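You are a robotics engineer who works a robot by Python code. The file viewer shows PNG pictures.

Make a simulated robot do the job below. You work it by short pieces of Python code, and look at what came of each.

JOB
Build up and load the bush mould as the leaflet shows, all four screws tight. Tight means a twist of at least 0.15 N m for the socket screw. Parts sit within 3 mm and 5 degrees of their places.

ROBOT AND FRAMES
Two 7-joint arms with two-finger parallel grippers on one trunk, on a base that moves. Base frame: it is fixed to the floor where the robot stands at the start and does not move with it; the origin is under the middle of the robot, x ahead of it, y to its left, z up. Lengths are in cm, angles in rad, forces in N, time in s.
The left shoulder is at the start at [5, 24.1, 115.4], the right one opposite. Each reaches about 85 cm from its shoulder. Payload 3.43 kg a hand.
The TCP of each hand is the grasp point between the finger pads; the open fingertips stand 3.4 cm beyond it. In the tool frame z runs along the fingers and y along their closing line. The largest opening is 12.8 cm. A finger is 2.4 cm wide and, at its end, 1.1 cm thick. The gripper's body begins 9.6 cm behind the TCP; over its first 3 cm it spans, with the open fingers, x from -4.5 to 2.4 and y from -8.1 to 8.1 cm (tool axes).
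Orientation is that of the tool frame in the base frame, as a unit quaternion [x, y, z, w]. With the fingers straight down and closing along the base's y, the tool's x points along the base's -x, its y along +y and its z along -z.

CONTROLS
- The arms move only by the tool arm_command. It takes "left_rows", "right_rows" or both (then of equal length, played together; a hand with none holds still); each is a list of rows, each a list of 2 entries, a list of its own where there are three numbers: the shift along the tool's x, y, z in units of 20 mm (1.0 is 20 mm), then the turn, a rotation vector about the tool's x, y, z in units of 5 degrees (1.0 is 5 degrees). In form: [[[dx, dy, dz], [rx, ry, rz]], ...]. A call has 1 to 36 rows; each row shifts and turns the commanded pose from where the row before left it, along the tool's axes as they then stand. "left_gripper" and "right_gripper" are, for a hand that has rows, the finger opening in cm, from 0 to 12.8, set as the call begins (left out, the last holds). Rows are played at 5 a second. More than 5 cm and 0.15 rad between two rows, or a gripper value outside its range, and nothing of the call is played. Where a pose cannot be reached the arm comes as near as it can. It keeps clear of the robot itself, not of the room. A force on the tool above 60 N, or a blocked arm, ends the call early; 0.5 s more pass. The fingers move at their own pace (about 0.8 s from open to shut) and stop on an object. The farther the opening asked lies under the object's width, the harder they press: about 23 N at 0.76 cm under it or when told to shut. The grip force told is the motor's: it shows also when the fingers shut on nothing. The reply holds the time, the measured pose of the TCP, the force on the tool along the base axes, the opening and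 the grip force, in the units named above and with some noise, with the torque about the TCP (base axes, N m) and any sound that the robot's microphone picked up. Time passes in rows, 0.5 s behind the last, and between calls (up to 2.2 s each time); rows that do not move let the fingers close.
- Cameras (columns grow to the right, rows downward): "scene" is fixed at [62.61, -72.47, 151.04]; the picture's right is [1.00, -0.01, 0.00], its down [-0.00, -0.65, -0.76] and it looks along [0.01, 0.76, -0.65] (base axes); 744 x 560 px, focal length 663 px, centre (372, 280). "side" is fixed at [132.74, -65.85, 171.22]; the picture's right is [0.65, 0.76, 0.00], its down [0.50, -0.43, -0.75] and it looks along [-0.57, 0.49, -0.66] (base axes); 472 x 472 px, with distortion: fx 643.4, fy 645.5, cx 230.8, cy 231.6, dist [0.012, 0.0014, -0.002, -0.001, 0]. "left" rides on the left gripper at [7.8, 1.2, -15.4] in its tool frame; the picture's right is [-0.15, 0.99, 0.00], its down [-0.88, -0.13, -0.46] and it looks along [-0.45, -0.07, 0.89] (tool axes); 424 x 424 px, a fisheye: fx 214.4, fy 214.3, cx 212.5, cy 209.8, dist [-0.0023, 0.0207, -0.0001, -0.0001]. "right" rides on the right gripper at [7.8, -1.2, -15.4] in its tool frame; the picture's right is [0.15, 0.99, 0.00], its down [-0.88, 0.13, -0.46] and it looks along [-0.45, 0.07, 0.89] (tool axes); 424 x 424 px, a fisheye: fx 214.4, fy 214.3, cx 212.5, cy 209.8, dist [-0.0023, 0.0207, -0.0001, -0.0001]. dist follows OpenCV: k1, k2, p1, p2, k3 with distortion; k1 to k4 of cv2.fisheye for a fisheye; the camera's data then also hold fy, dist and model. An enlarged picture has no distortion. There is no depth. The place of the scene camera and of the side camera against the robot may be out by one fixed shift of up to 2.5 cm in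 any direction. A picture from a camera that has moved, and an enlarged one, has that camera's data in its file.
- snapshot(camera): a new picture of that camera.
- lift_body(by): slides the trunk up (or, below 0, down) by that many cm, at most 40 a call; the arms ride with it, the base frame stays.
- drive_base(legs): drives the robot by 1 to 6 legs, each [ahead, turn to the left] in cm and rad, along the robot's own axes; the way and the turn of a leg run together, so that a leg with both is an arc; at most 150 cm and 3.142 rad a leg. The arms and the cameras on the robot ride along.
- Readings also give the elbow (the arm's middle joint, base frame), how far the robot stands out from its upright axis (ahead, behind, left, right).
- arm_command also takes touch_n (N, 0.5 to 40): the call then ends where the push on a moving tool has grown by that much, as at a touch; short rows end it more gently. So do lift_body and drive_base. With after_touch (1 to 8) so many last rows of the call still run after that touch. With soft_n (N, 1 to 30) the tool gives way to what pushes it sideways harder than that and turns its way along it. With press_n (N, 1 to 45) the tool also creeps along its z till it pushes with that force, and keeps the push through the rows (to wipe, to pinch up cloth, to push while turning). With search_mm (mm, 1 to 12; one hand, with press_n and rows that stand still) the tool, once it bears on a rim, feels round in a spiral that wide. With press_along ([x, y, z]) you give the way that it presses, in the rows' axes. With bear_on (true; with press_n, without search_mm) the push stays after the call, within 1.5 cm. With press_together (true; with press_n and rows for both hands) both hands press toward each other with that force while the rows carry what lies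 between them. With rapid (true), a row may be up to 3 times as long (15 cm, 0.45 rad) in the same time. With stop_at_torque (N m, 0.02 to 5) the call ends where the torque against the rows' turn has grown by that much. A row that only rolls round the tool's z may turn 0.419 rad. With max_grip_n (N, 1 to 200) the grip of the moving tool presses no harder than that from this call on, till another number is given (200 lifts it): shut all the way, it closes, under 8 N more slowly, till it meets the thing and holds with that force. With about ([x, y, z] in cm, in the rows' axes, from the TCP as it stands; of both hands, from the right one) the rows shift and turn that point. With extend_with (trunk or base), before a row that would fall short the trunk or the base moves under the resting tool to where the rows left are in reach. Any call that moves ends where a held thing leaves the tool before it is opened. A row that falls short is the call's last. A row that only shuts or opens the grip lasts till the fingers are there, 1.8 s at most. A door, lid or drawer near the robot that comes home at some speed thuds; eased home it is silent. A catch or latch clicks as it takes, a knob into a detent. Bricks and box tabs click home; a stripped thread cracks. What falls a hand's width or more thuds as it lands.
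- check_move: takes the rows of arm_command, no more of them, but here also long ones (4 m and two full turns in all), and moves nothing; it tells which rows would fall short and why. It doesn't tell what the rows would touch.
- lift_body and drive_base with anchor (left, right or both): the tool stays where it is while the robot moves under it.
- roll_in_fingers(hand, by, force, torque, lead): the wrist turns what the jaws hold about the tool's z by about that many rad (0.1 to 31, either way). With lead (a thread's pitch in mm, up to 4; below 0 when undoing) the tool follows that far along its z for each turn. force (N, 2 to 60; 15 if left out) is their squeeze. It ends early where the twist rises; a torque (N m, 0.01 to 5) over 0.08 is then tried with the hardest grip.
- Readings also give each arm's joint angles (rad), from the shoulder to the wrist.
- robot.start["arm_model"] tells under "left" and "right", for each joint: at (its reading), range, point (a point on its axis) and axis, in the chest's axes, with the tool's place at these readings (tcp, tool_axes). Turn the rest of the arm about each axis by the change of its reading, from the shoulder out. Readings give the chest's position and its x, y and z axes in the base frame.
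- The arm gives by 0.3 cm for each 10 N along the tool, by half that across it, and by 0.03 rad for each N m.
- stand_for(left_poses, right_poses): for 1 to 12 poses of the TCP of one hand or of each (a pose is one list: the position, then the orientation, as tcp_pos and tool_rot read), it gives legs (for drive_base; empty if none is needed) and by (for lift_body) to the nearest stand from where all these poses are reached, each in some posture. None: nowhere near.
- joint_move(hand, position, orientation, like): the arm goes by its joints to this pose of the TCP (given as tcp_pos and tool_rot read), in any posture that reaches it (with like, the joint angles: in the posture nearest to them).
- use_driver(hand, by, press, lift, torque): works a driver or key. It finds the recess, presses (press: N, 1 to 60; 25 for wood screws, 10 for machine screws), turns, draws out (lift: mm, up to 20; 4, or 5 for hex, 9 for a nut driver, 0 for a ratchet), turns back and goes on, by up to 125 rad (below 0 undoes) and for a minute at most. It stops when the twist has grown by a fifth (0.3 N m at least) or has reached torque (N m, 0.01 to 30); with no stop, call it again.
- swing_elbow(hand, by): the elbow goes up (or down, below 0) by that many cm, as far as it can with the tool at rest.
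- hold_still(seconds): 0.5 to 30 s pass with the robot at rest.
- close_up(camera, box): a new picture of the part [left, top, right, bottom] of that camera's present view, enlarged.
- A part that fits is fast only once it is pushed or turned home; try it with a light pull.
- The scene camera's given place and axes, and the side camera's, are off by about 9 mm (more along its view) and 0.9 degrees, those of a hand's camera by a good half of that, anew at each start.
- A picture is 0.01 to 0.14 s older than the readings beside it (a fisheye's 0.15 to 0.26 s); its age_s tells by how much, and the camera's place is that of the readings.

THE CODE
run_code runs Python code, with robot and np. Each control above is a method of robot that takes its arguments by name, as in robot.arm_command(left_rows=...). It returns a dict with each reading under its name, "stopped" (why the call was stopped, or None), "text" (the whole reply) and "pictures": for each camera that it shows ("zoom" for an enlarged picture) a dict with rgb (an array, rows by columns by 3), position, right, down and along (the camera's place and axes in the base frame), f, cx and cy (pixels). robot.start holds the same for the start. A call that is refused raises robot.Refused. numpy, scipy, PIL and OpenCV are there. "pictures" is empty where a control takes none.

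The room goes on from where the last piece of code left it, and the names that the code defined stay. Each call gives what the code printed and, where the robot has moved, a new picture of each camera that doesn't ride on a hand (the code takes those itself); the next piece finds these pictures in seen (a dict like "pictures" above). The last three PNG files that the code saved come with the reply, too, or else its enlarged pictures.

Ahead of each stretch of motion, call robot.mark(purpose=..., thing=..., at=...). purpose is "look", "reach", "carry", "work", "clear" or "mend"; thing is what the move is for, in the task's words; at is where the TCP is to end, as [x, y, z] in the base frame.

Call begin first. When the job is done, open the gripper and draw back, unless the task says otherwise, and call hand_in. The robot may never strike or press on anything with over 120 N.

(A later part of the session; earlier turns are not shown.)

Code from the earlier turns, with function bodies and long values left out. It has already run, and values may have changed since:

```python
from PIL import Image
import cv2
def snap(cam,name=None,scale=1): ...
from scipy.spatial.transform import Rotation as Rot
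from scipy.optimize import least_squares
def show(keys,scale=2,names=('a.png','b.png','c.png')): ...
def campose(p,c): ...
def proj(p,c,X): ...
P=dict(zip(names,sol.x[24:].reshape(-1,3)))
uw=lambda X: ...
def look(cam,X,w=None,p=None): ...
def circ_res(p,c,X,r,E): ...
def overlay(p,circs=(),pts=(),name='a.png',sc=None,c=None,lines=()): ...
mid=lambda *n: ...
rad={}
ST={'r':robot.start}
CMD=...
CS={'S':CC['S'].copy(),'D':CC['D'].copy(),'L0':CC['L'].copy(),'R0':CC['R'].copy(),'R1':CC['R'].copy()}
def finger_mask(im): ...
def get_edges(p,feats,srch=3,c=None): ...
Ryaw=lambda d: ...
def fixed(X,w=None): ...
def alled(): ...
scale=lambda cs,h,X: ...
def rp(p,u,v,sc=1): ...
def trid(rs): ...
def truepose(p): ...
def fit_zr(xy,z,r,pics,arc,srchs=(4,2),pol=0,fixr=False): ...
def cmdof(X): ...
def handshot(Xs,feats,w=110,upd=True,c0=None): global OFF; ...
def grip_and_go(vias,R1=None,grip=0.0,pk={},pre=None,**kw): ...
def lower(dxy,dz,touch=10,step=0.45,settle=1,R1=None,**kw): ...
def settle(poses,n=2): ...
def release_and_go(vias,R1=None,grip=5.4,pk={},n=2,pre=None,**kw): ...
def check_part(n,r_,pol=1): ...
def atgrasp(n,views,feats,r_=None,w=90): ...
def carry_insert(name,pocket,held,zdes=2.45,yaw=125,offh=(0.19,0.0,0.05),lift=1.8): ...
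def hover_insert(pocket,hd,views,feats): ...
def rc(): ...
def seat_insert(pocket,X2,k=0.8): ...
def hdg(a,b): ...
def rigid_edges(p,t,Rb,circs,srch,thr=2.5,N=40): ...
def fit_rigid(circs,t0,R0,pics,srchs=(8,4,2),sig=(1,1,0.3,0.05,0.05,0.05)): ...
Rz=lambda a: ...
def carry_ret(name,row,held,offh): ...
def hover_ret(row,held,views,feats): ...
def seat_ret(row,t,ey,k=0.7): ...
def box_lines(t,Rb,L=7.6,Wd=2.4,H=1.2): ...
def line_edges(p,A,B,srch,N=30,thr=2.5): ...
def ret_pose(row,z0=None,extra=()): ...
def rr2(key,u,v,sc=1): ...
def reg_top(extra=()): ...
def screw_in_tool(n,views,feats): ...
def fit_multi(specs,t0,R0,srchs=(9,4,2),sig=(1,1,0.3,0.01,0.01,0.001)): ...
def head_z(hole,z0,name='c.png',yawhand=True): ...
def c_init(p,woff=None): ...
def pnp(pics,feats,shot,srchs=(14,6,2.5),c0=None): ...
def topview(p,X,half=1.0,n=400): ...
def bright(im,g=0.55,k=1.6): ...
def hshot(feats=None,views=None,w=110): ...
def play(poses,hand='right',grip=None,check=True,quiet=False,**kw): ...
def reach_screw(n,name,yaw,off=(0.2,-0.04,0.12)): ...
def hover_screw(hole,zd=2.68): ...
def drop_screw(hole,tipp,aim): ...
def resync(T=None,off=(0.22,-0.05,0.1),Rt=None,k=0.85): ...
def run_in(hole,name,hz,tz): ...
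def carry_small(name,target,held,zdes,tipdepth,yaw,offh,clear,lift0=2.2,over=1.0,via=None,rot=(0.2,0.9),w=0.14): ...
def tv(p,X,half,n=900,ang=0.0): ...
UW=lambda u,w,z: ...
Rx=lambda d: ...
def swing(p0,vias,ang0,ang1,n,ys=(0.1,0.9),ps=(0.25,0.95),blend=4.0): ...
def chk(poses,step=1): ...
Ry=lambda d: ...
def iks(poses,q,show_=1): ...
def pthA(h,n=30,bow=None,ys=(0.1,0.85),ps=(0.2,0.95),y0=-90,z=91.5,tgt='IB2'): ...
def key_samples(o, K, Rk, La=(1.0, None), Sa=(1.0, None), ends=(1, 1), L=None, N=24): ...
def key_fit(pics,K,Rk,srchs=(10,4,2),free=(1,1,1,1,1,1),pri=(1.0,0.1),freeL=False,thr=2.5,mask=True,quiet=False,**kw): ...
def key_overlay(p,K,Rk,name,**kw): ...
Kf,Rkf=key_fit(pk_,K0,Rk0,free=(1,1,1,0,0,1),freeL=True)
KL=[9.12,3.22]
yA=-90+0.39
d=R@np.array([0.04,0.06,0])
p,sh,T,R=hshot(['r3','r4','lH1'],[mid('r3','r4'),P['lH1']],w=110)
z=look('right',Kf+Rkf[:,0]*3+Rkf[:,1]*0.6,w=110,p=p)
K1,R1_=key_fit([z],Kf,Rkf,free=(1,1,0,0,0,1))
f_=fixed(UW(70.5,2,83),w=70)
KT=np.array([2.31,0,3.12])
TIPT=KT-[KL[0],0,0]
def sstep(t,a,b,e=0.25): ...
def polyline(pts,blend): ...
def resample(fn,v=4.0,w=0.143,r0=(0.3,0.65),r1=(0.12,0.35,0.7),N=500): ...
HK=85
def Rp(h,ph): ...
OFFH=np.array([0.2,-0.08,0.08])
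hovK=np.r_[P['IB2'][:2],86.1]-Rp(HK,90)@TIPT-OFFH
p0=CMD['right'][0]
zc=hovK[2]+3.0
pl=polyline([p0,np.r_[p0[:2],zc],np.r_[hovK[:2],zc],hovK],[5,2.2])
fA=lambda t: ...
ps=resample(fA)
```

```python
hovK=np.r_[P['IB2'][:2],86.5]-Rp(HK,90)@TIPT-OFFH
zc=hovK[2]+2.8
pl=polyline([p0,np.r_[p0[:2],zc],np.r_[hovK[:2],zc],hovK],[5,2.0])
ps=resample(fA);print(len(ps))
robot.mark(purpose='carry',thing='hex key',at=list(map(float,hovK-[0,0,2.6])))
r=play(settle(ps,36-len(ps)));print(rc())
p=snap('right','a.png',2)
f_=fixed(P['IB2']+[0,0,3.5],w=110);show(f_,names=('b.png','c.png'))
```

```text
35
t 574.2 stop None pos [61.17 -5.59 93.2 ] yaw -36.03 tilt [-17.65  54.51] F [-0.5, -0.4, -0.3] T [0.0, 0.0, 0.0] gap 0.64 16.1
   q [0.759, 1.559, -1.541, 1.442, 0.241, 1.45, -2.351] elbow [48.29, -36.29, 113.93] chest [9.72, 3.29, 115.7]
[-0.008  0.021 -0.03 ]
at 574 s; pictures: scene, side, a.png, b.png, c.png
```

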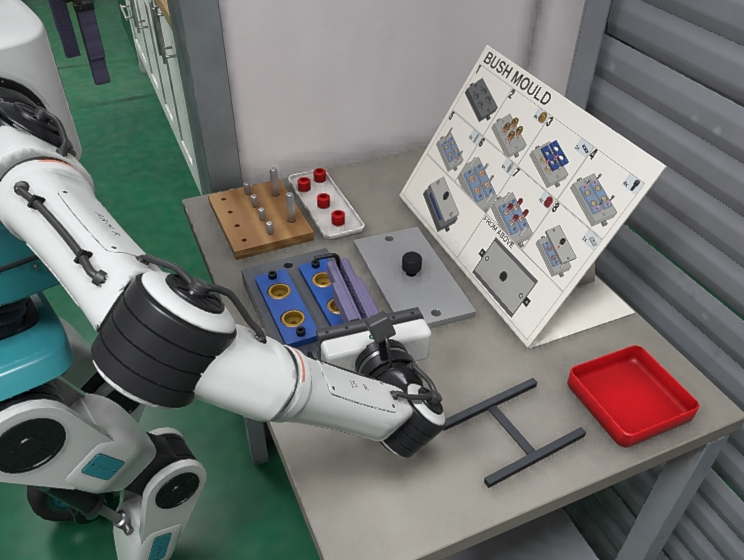

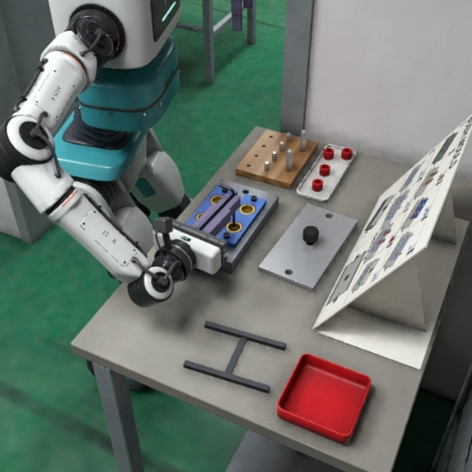

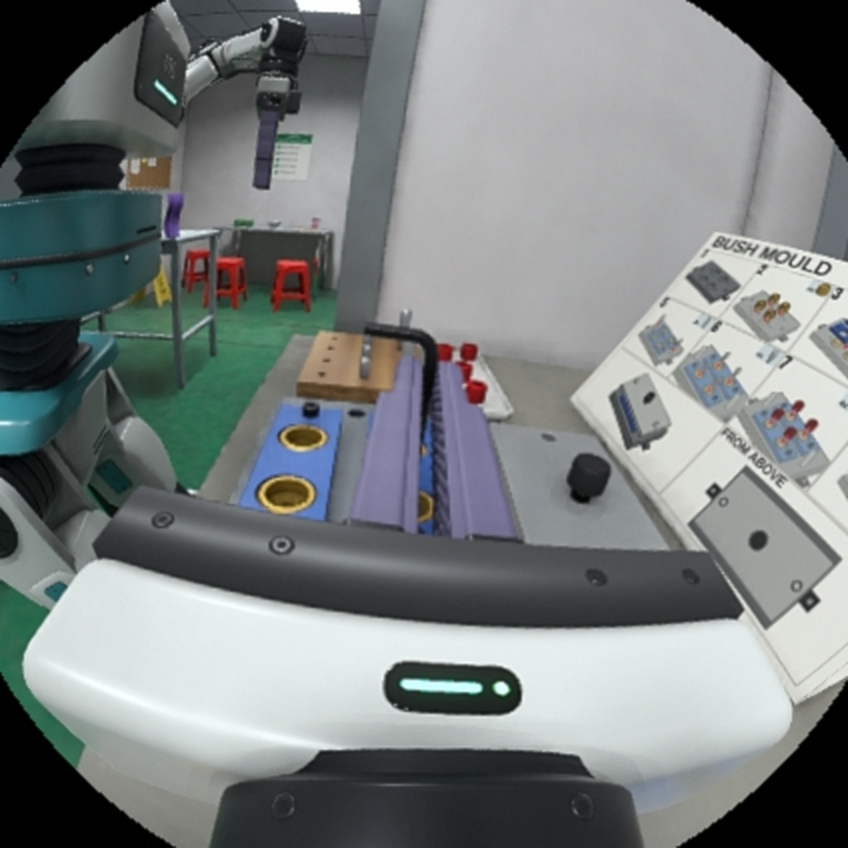

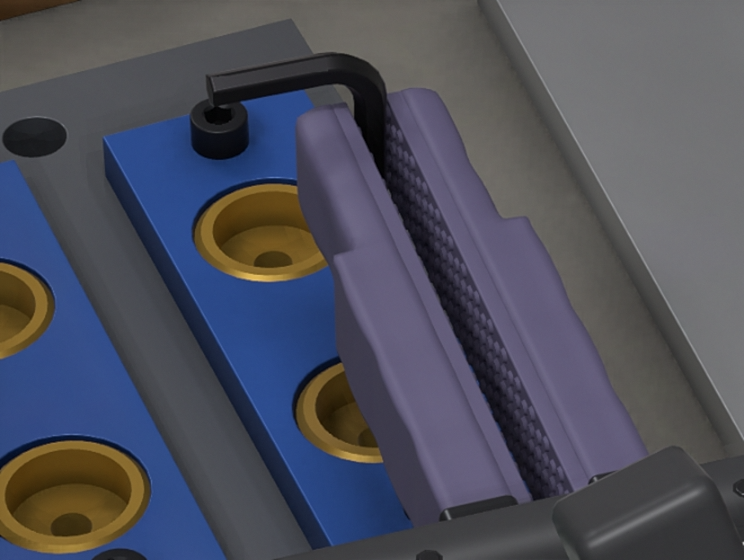

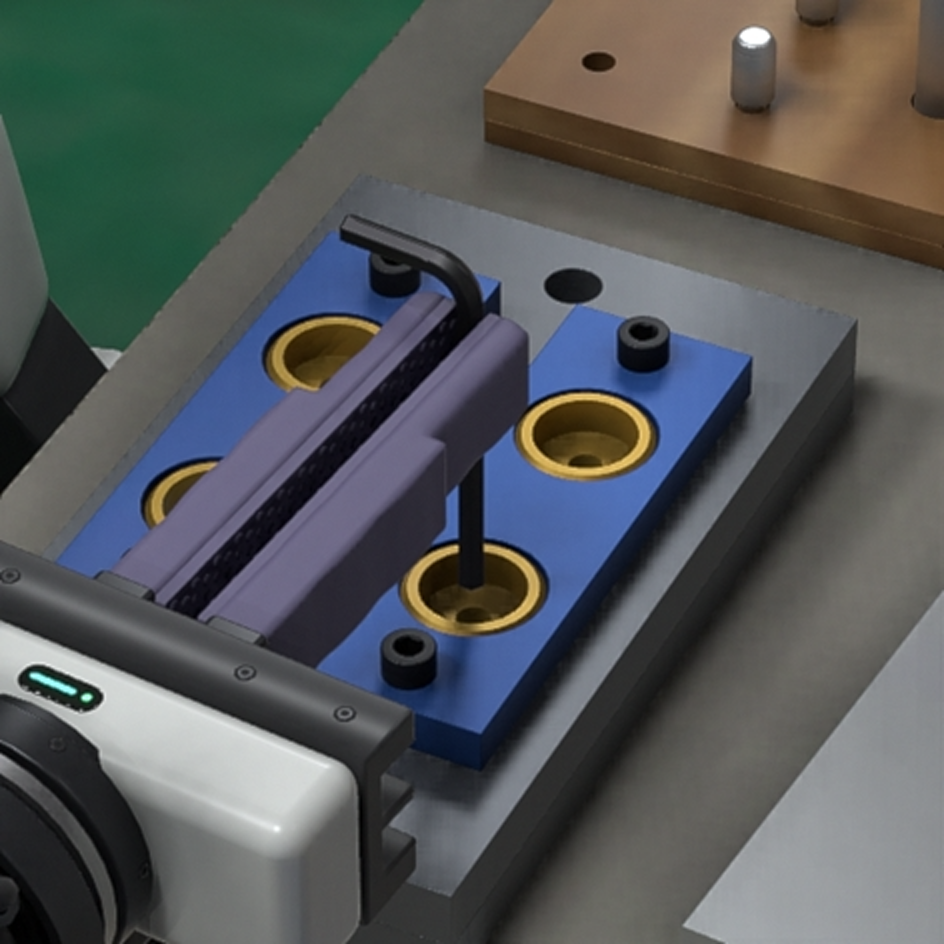

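```python
pc,Rc_=CMD['right'];Tn=pc+OFFH;Kn=Tn+Rc_@KT;Rkn=Rc_@np.diag([-1,-1,1.])
zs=look('side',P['IB2']+[0,0,4.2],w=79);zs['shot']='D';zs['kw']=dict(La=(5.5,None),Sa=(1.0,None))
zc_=look('scene',Kn,w=124);zc_['shot']='S';zc_['kw']=dict(La=(0.9,1.5),Sa=(1.0,None),ends=(0,1))
p,sh,T,R=hshot(['IA1','IA2','G1','lH1'],[mid('IA1','IA2'),P['lH1']],w=110)
print('T',T,T-pc,np.degrees(Rot.from_matrix(R@Rc_.T).as_rotvec()))
zh=look('right',Kn+Rkn[:,1]*0.8,w=71,p=p);zh['shot']=sh;zh['kw']=dict(La=(0.8,1.2),Sa=(1.0,None),ends=(0,1))
for pics in([zs,zc_],[zs,zc_,zh]):
    K1,Rk1=key_fit(pics,Kn,Rkn,pri=(1,0.03),thr=1.5)
    tip=K1+Rk1[:,0]*KL[0];print('tip',tip,tip-P['IB2'],'lean',np.degrees(Rk1[:2,0]),'in tool',R.T@(K1-T))
print('by tool',T+R@TIPT-P['IB2'])
key_overlay(zs,K1,Rk1,'a.png');key_overlay(zc_,K1,Rk1,'b.png');key_overlay(zh,K1,Rk1,'c.png')
```

```text
pnp R47 [ 0.028 -0.172 -0.08 ] [-0.473  7.591 -0.008] n 128 inl 1.0 med 0.1
T [61.368 -5.805 93.513] [ 0.191 -0.193  0.283] [ 0.24   0.18  -0.236]
keyfit d [ 0.074 -0.114 -0.025] rot [0.39 0.36 0.21] dL [-0.  0.] [(75, 1.0, 0.28), (64, 0.84, 0.24)]
tip [60.437 -2.774 86.475] [ 0.017 -0.052  0.229] lean [-0.358  0.388] in tool [2.066 0.063 3.105]
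keyfit d [ 0.069 -0.161 -0.005] rot [ 0.64  0.18 -0.65] dL [-0.  0.] [(75, 0.95, 0.34), (64, 0.83, 0.32), (29, 0.86, -0.19)]
tip [60.461 -2.781 86.496] [ 0.042 -0.059  0.25 ] lean [-0.172  0.642] in tool [2.087 0.043 3.061]
by tool [-0.018 -0.081  0.473]
at 574 s; pictures: a.png, b.png, c.png
```

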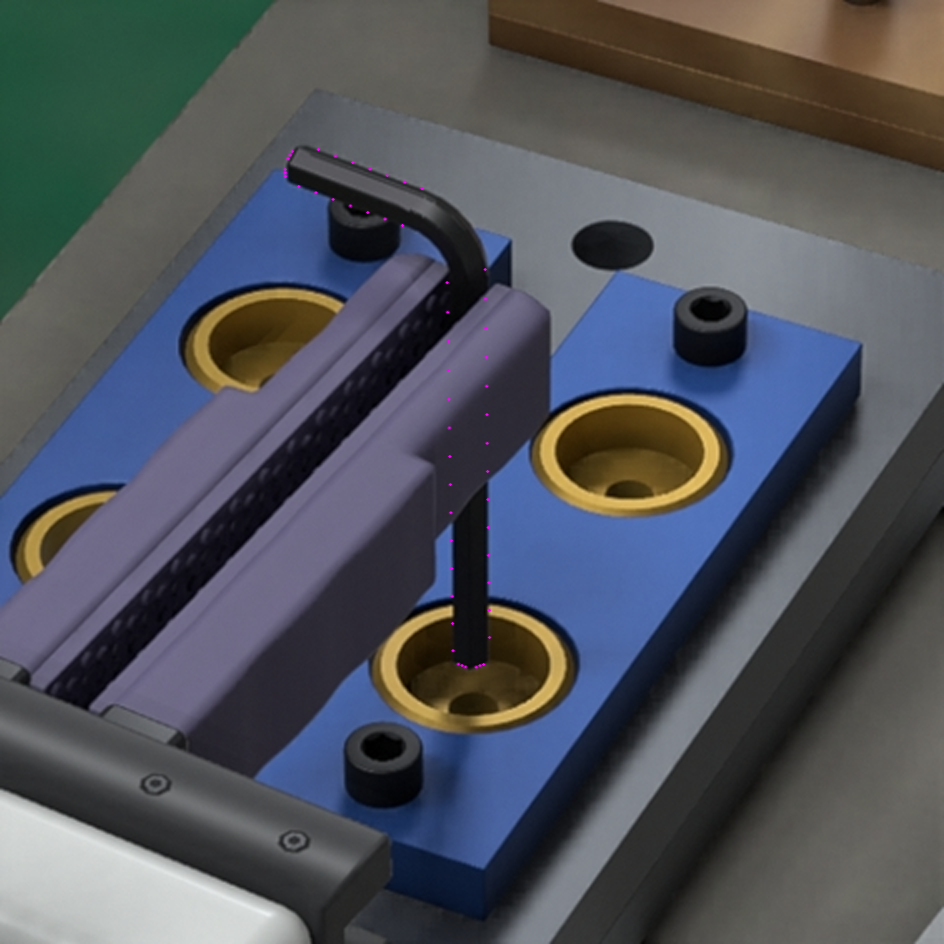

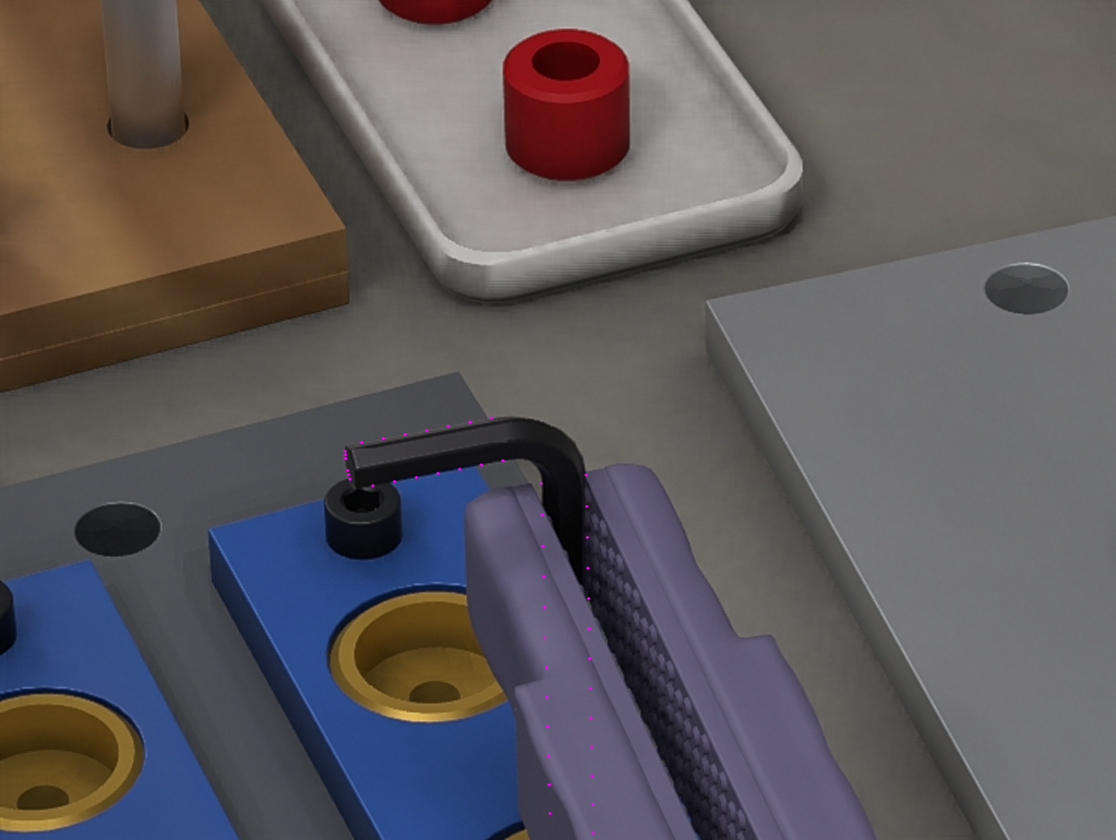

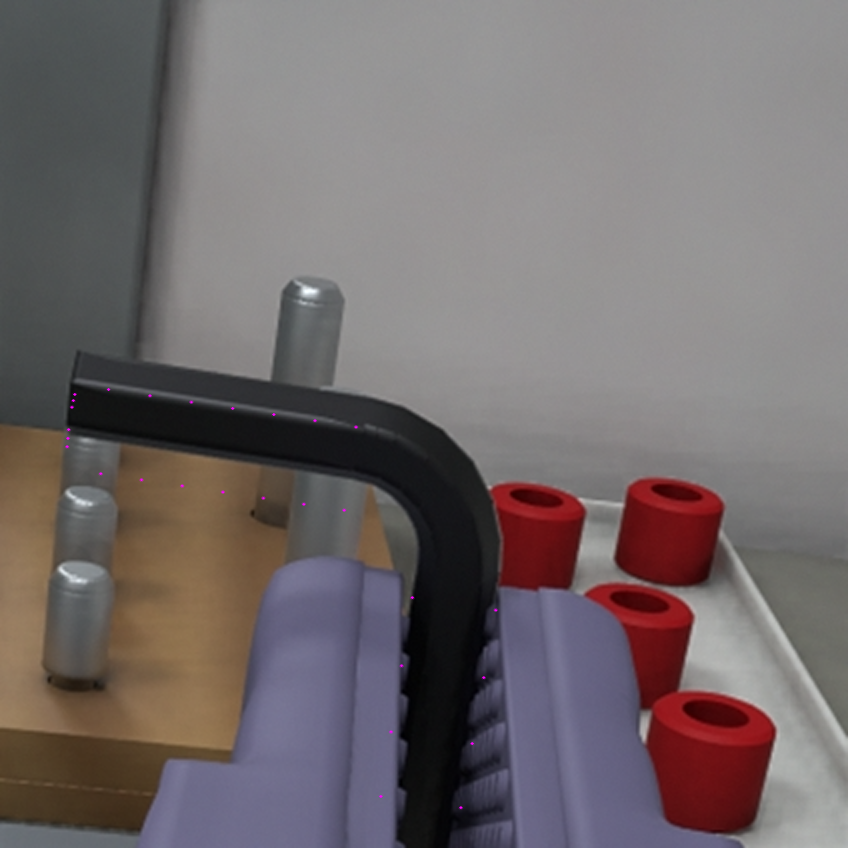

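```python
def pnp2(pics,feats,shot,srchs=(6,2.5),rp_=0.01,c=None):
    cp=c_init(pics[0]);c=CS[shot].copy() if c is None else c
    for sr in srchs:
        ED=[e for p in pics for e in get_edges(p,feats,sr,c)]
        f=lambda c:np.r_[np.concatenate([circ_res(p,c,P[n],rad[n],E) for p,n,E in ED]),(c-cp)/np.r_[[0.5]*3,[rp_]*3]]
        s=least_squares(f,c,loss='cauchy',f_scale=max(0.5,sr/5),x_scale=[1,1,1,.05,.05,.05]);c=s.x
    CS[shot]=c;print('pnp2',(c-cp)[:3],(c-cp)[3:]*1000,[(n,len(E['a']),round(float(np.median(abs(circ_res(p,c,P[n],rad[n],E)))),2)) for p,n,E in ED])
    return ED
pics=[]
for v,w_ in[(mid('IA1','IA2'),90),(P['lH1'],71),(mid('r2','r4'),71),(P['G1'],71)]:
    z=look('right',v,w=w_,p=p);z['shot']=sh;pics.append(z)
ED=pnp2(pics,['IA1','IA2','G1','lH1','r1','r3','r4'],sh)
T,R=truepose(pics[0]);print('T',T,T-pc,np.degrees(Rot.from_matrix(R@Rc_.T).as_rotvec()),'tip by tool',T+R@TIPT-P['IB2'])
K2,Rk2=key_fit([zh],T+R@KT,R@np.diag([-1,-1,1.]),free=(1,0,1,0,0,0));print(R.T@(K2-T))
overlay(pics[0],[(P[n],rad[n]) for n in('IA1','IA2','G1')],name='a.png',c=CS[sh])
overlay(pics[2],[(P[n],rad[n]) for n in('r1','r2','r3','r4','g1','g2') if n in rad],name='b.png',c=CS[sh])
zs2=look('side',P['IB2']+[0,0,0.5],w=40);zs2['shot']='D'
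Kt_=T+R@KT;S_=key_samples(campose(zs2,CS['D'])[0],Kt_,R@np.diag([-1,-1,1.]),N=14,La=(6,None),Sa=None)
overlay(zs2,[(P['IB2'],rad['IB2']),(P['IB2']-[0,0,1.0],0.423)],pts=proj(zs2,CS['D'],Kt_+np.array([s[0] for s in S_])@(R@np.diag([-1,-1,1.])).T),name='c.png',c=CS['D'])
```

```text
pnp2 [ 0.056 -0.19  -0.101] [-1.353  7.228 -0.452] [('IA1', 40, 0.08), ('IA2', 40, 0.05), ('G1', 24, 0.15), ('lH1', 24, 0.3), ('r1', 21, 0.23), ('r3', 14, 0.09), ('r4', 20, 0.09), ('IA1', 29, 0.08), ('G1', 24, 0.11)]
T [61.392 -5.815 93.528] [ 0.215 -0.203  0.298] [ 0.192  0.151 -0.213] tip by tool [ 0.008 -0.097  0.484]
keyfit d [ 0.041 -0.     0.03 ] rot [ 0. -0. -0.] dL [0. 0.] [(58, 0.72, 0.4)]
[2.34  0.039 3.108]
at 574 s; pictures: a.png, b.png, c.png
```

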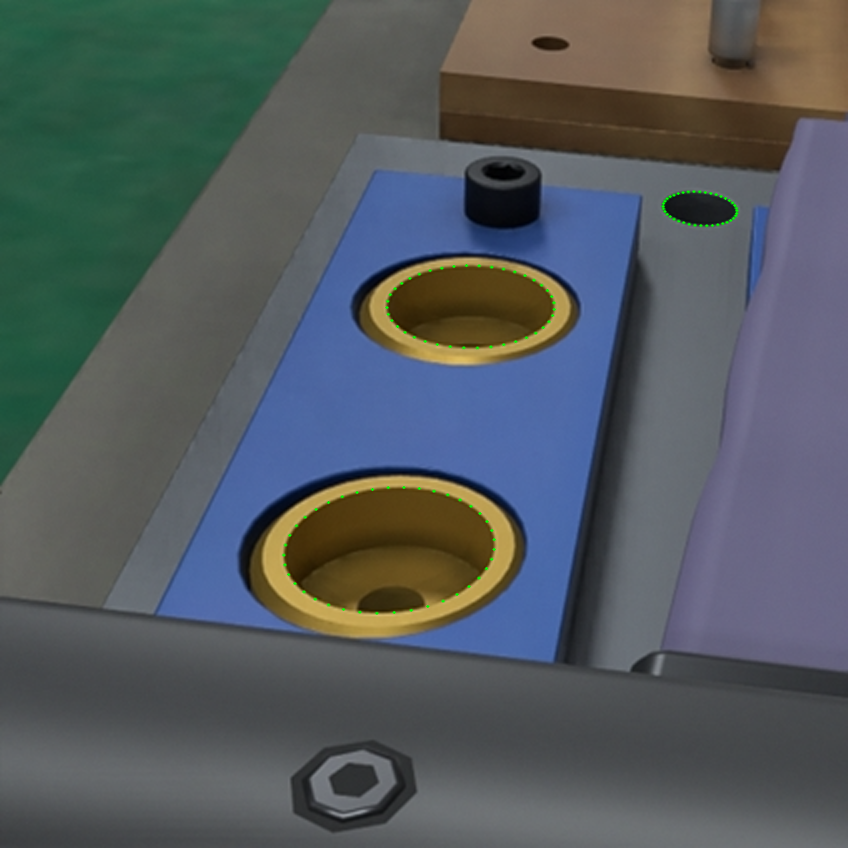

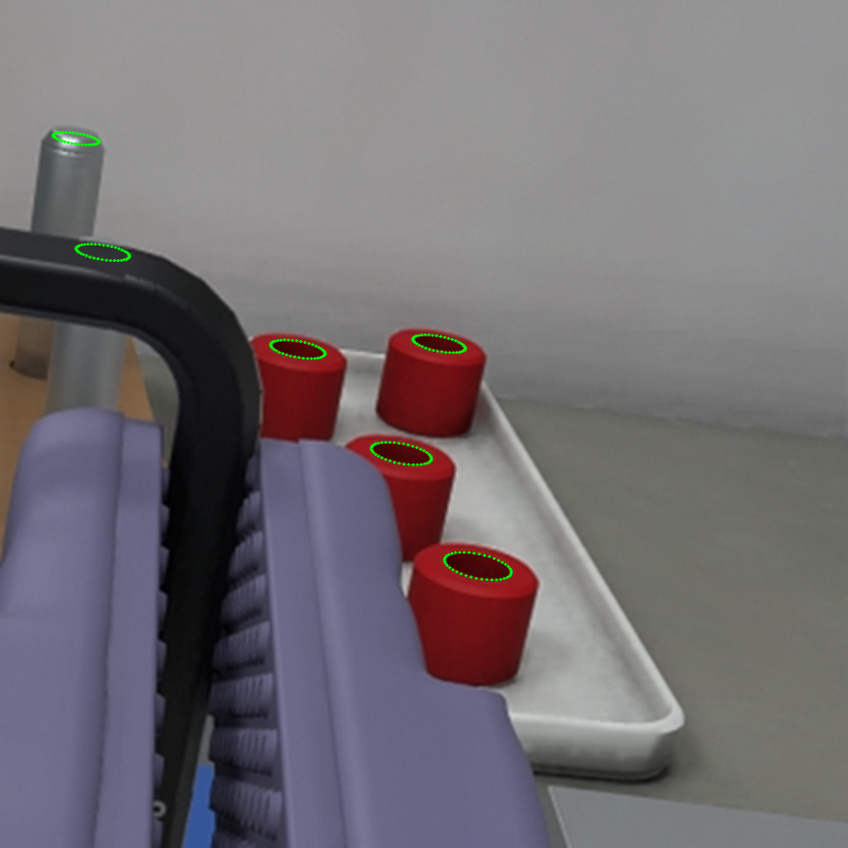

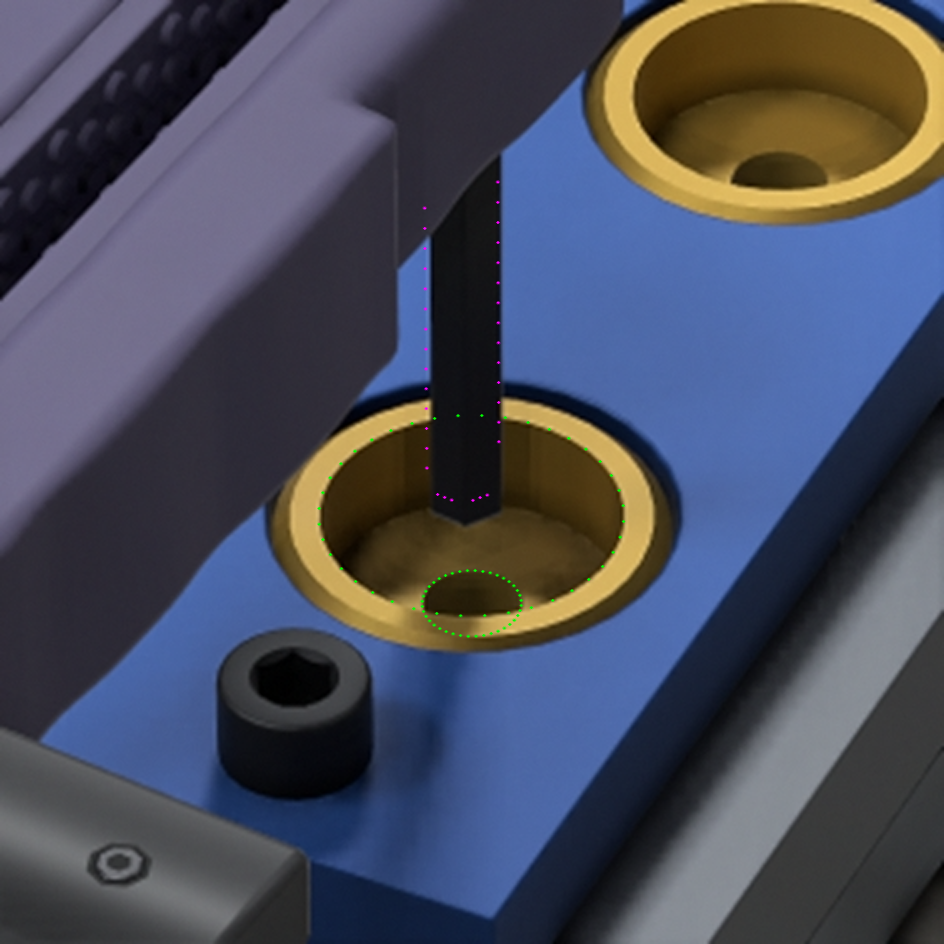

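```python
def descend(dxy,dzs,touch,R1=None,n=1,**kw):
    p0,R0=CMD['right'];R1=R0 if R1 is None else R1
    ps=[(p0+[dxy[0],dxy[1],-d],R1) for d in np.cumsum(dzs)]
    return play(settle(ps,n),touch_n=touch,**kw)
r=descend((-0.015,0.06),[0.2,0.45,0.35,0.15,0.1,0.1,0.1,0.15,0.3,0.35,0.2,0.12,0.1,0.1,0.1],2.0)
print(rc(),CMD['right'][0]-pc)
zs=look('side',P['IB2']+[0,0,3.2],w=79);zs['shot']='D';show([zs])
```

```text
t 576.2 stop stopped in row 7 (right hand): the force on the tool changed by as much as was asked; the commanded pose now lies on the row's line, as far along as the tool got pos [61.08 -5.42 91.99] yaw -9.43 tilt [-17.72  54.49] F [0.3, -0.6, 0.9] T [0.03, -0.01, -0.01] gap 0.64 16.0
   q [0.744, 1.531, -1.548, 1.415, 0.244, 1.452, -2.372] elbow [48.82, -36.06, 113.66] chest [9.7, 3.3, 115.7]
[-0.083  0.131 -0.   ] [-0.015  0.06  -1.24 ]
at 576 s; pictures: scene, side, a.png
```

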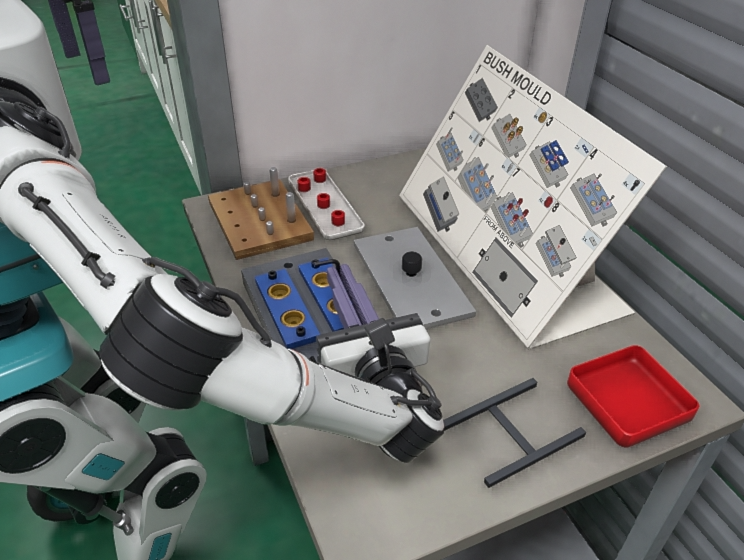

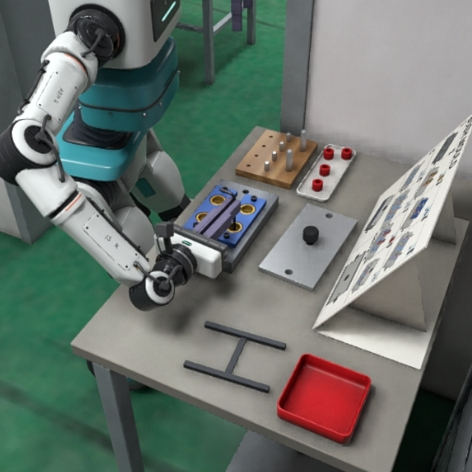

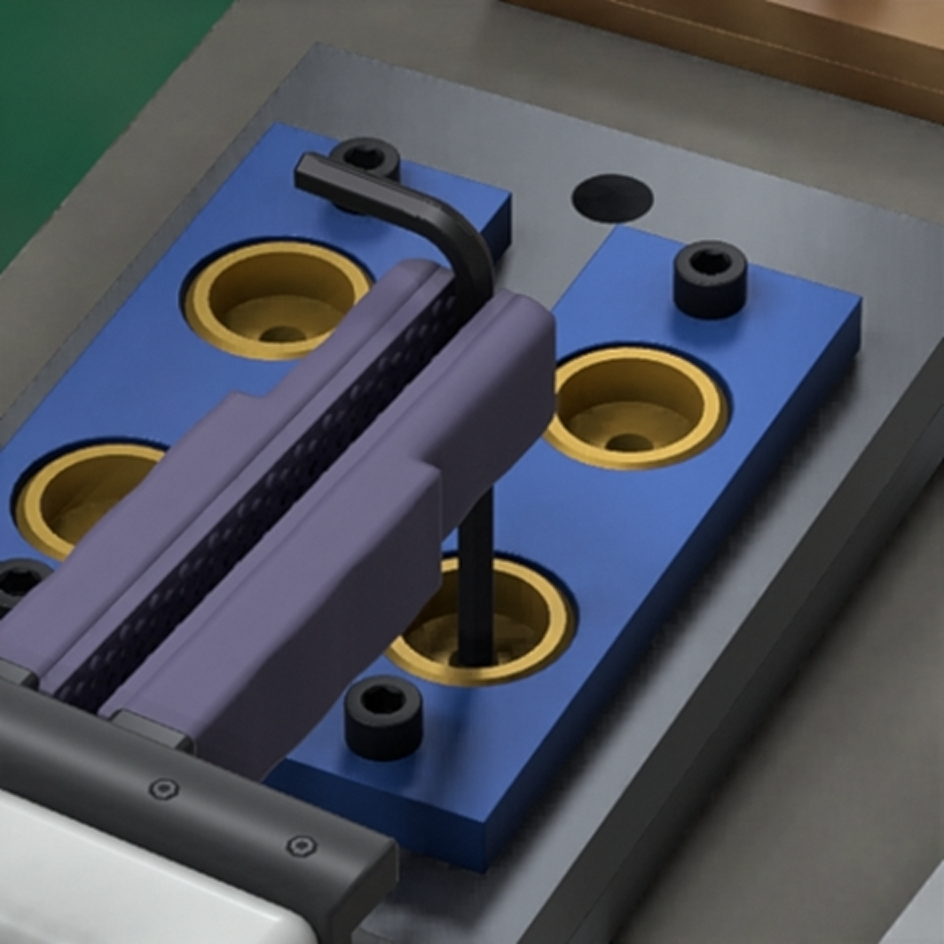

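```python
Kn=K1+[-0.015,0.06,-1.24]
zs['kw']=dict(La=(6.3,8.7),Sa=(1.0,None),ends=(0,1))
zc_=look('scene',Kn,w=124);zc_['shot']='S';zc_['kw']=dict(La=(0.9,1.5),Sa=(1.0,None),ends=(0,1))
K2,Rk2=key_fit([zs,zc_],Kn,Rk1,pri=(1,0.01),thr=1.5)
tip=K2+Rk2[:,0]*KL[0];print('tip',tip-P['IB2'],'lean',np.degrees(Rk2[:2,0]))
zs2=look('side',P['IB2']+[0,0,0.0],w=30);zs2['shot']='D'
S_=key_samples(campose(zs2,CS['D'])[0],K2,Rk2,N=14,La=(6,None),Sa=None)
Image.fromarray(cv2.resize(bright(zs2['rgb'],0.7,1.3),None,fx=2,fy=2,interpolation=cv2.INTER_CUBIC)).save('a.png')
overlay(zs2,[(P['IB2'],rad['IB2']),(P['IB2']-[0,0,1.0],0.423)],pts=proj(zs2,CS['D'],K2+np.array([s[0] for s in S_])@Rk2.T),name='b.png',c=CS['D'])
```

```text
keyfit d [0.012 0.141 0.058] rot [0.06 0.85 1.38] dL [ 0. -0.] [(70, 0.9, 0.21), (67, 0.7, 0.56)]
tip [-0.098  0.149 -0.931] lean [-1.037  0.692]
at 576 s; pictures: a.png, b.png
```

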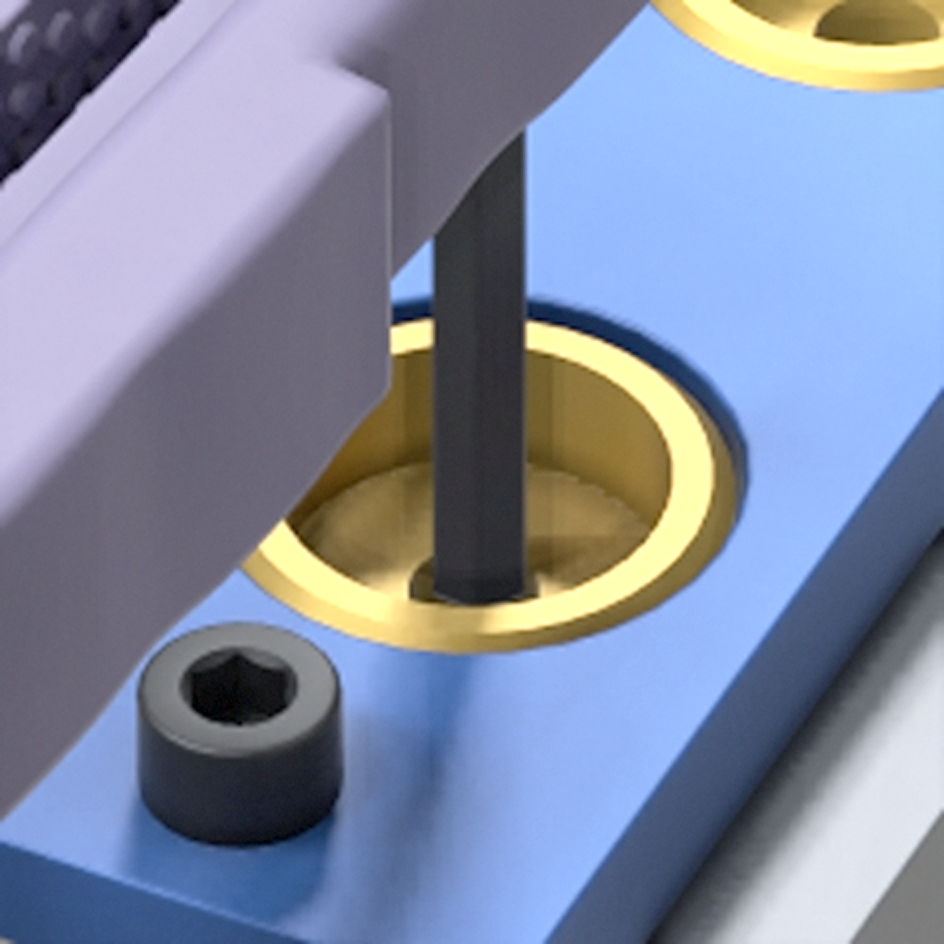

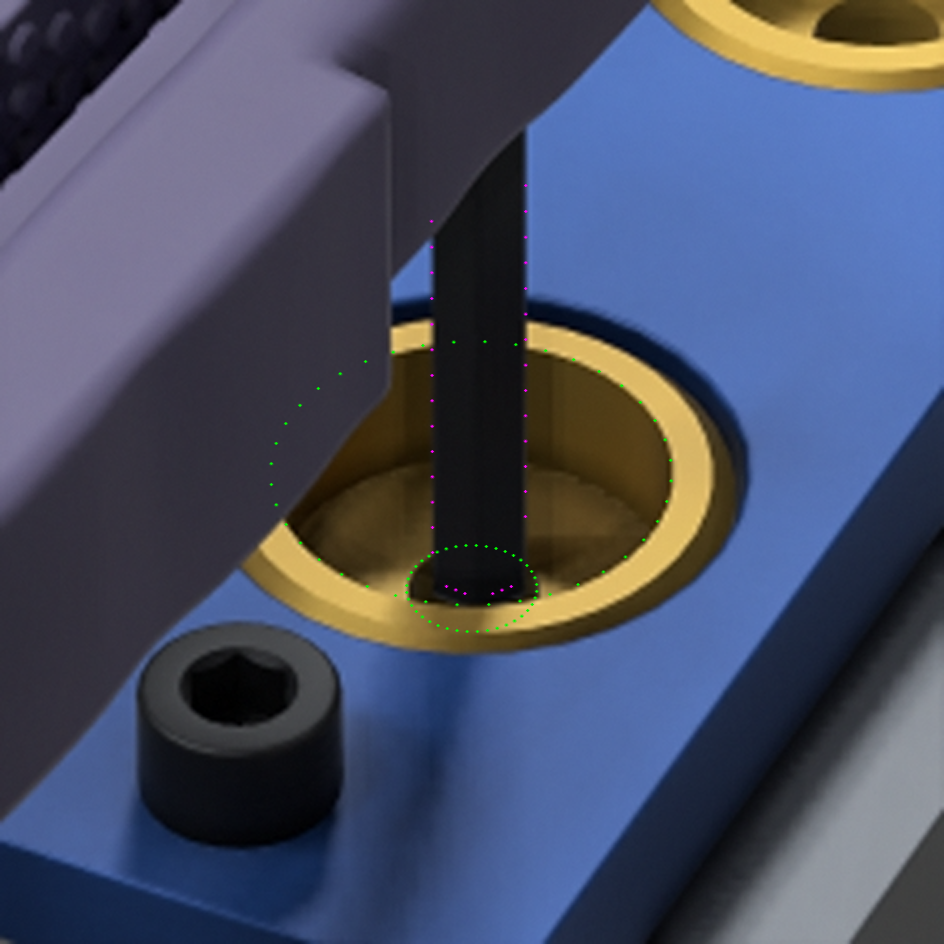

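```python
pc2=CMD['right'][0].copy()
r=descend((0.08,-0.125),[-0.06,0.03,0.1,0.1,0.12,0.2,0.35,0.3,0.15,0.1,0.1,0.1],2.0)
print(rc(),CMD['right'][0]-pc2)
zs=look('side',P['IB2']+[0,0,3.2],w=79);zs['shot']='D';show([zs])
```

```text
t 579.2 stop stopped in row 13 (right hand): the force on the tool changed by as much as was asked; the commanded pose now lies on the row's line, as far along as the tool got pos [61.19 -5.58 90.7 ] yaw -17.65 tilt [-17.55  54.54] F [-0.9, 0.3, 1.0] T [0.01, 0.01, -0.01] gap 0.64 16.2
   q [0.723, 1.496, -1.555, 1.374, 0.25, 1.466, -2.398] elbow [49.11, -35.49, 112.21] chest [9.7, 3.3, 115.7]
[-0.053  0.096  0.   ] [ 0.08  -0.125 -1.29 ]
at 579 s; pictures: scene, side, a.png
```

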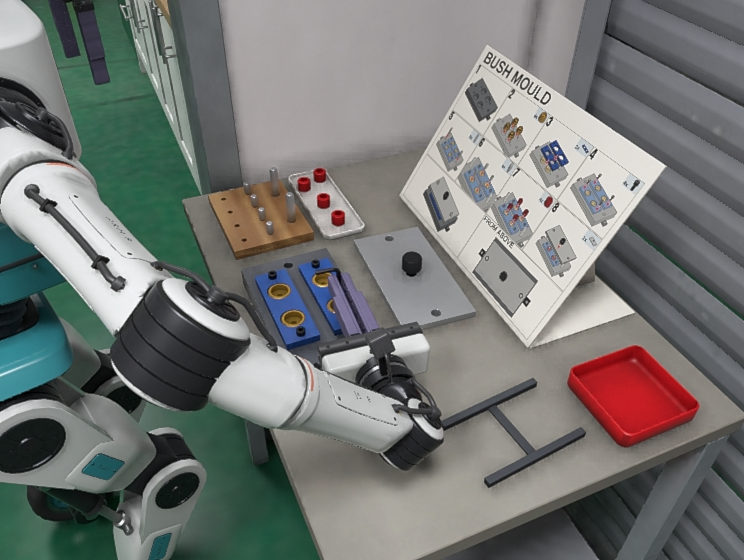

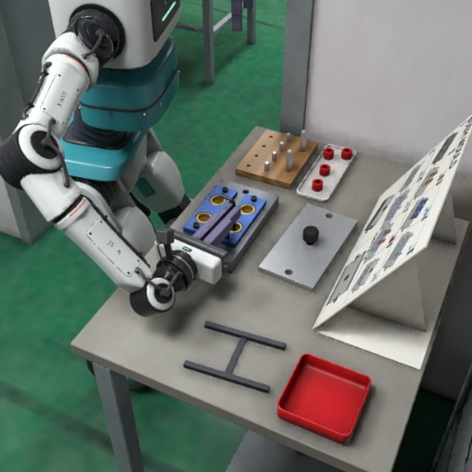

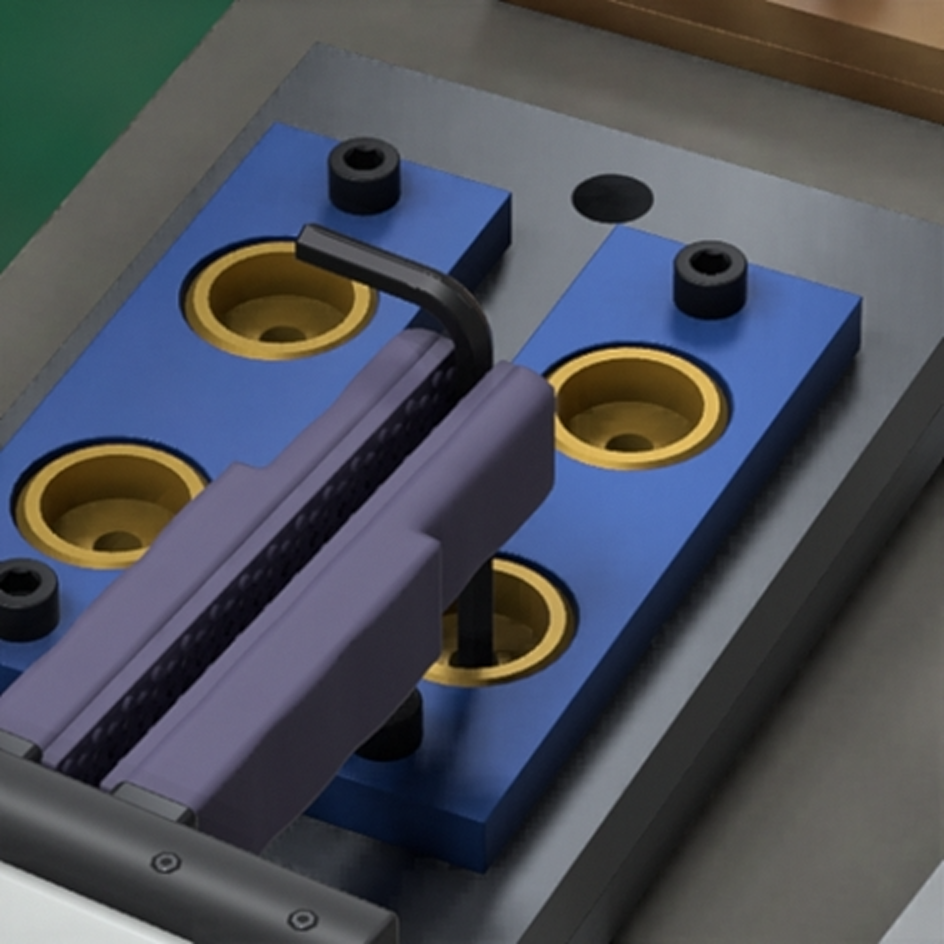

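```python
KSTAND=(CMD['right'][0].copy(),CMD['right'][1].copy())
robot.mark(purpose='reach',thing='hex key',at=[60.0,-3.1,91.7])
r=play([CMD['right']]*2,grip=3.0)
Kn=P['IB2']+[0,0,-2.3+KL[0]]
zs=look('side',P['IB2']+[0,0,3.2],w=79);zs['shot']='D';zc_=look('scene',Kn,w=124);zc_['shot']='S'
p=snap('right');zh=look('right',Kn+Rkn[:,1]*0.8,w=90,p=p)
show([zs,zc_,zh])
```

```text
t 580.2 stop None pos [61.18 -5.59 90.7 ] yaw -36.03 tilt [-17.65  54.51] F [0.2, 0.0, 0.5] T [-0.02, 0.0, 0.0] gap 3.05 0.0
   q [0.723, 1.497, -1.555, 1.374, 0.25, 1.466, -2.398] elbow [49.11, -35.49, 112.21] chest [9.7, 3.3, 115.7]
at 580 s; pictures: scene, side, a.png, b.png, c.png
```

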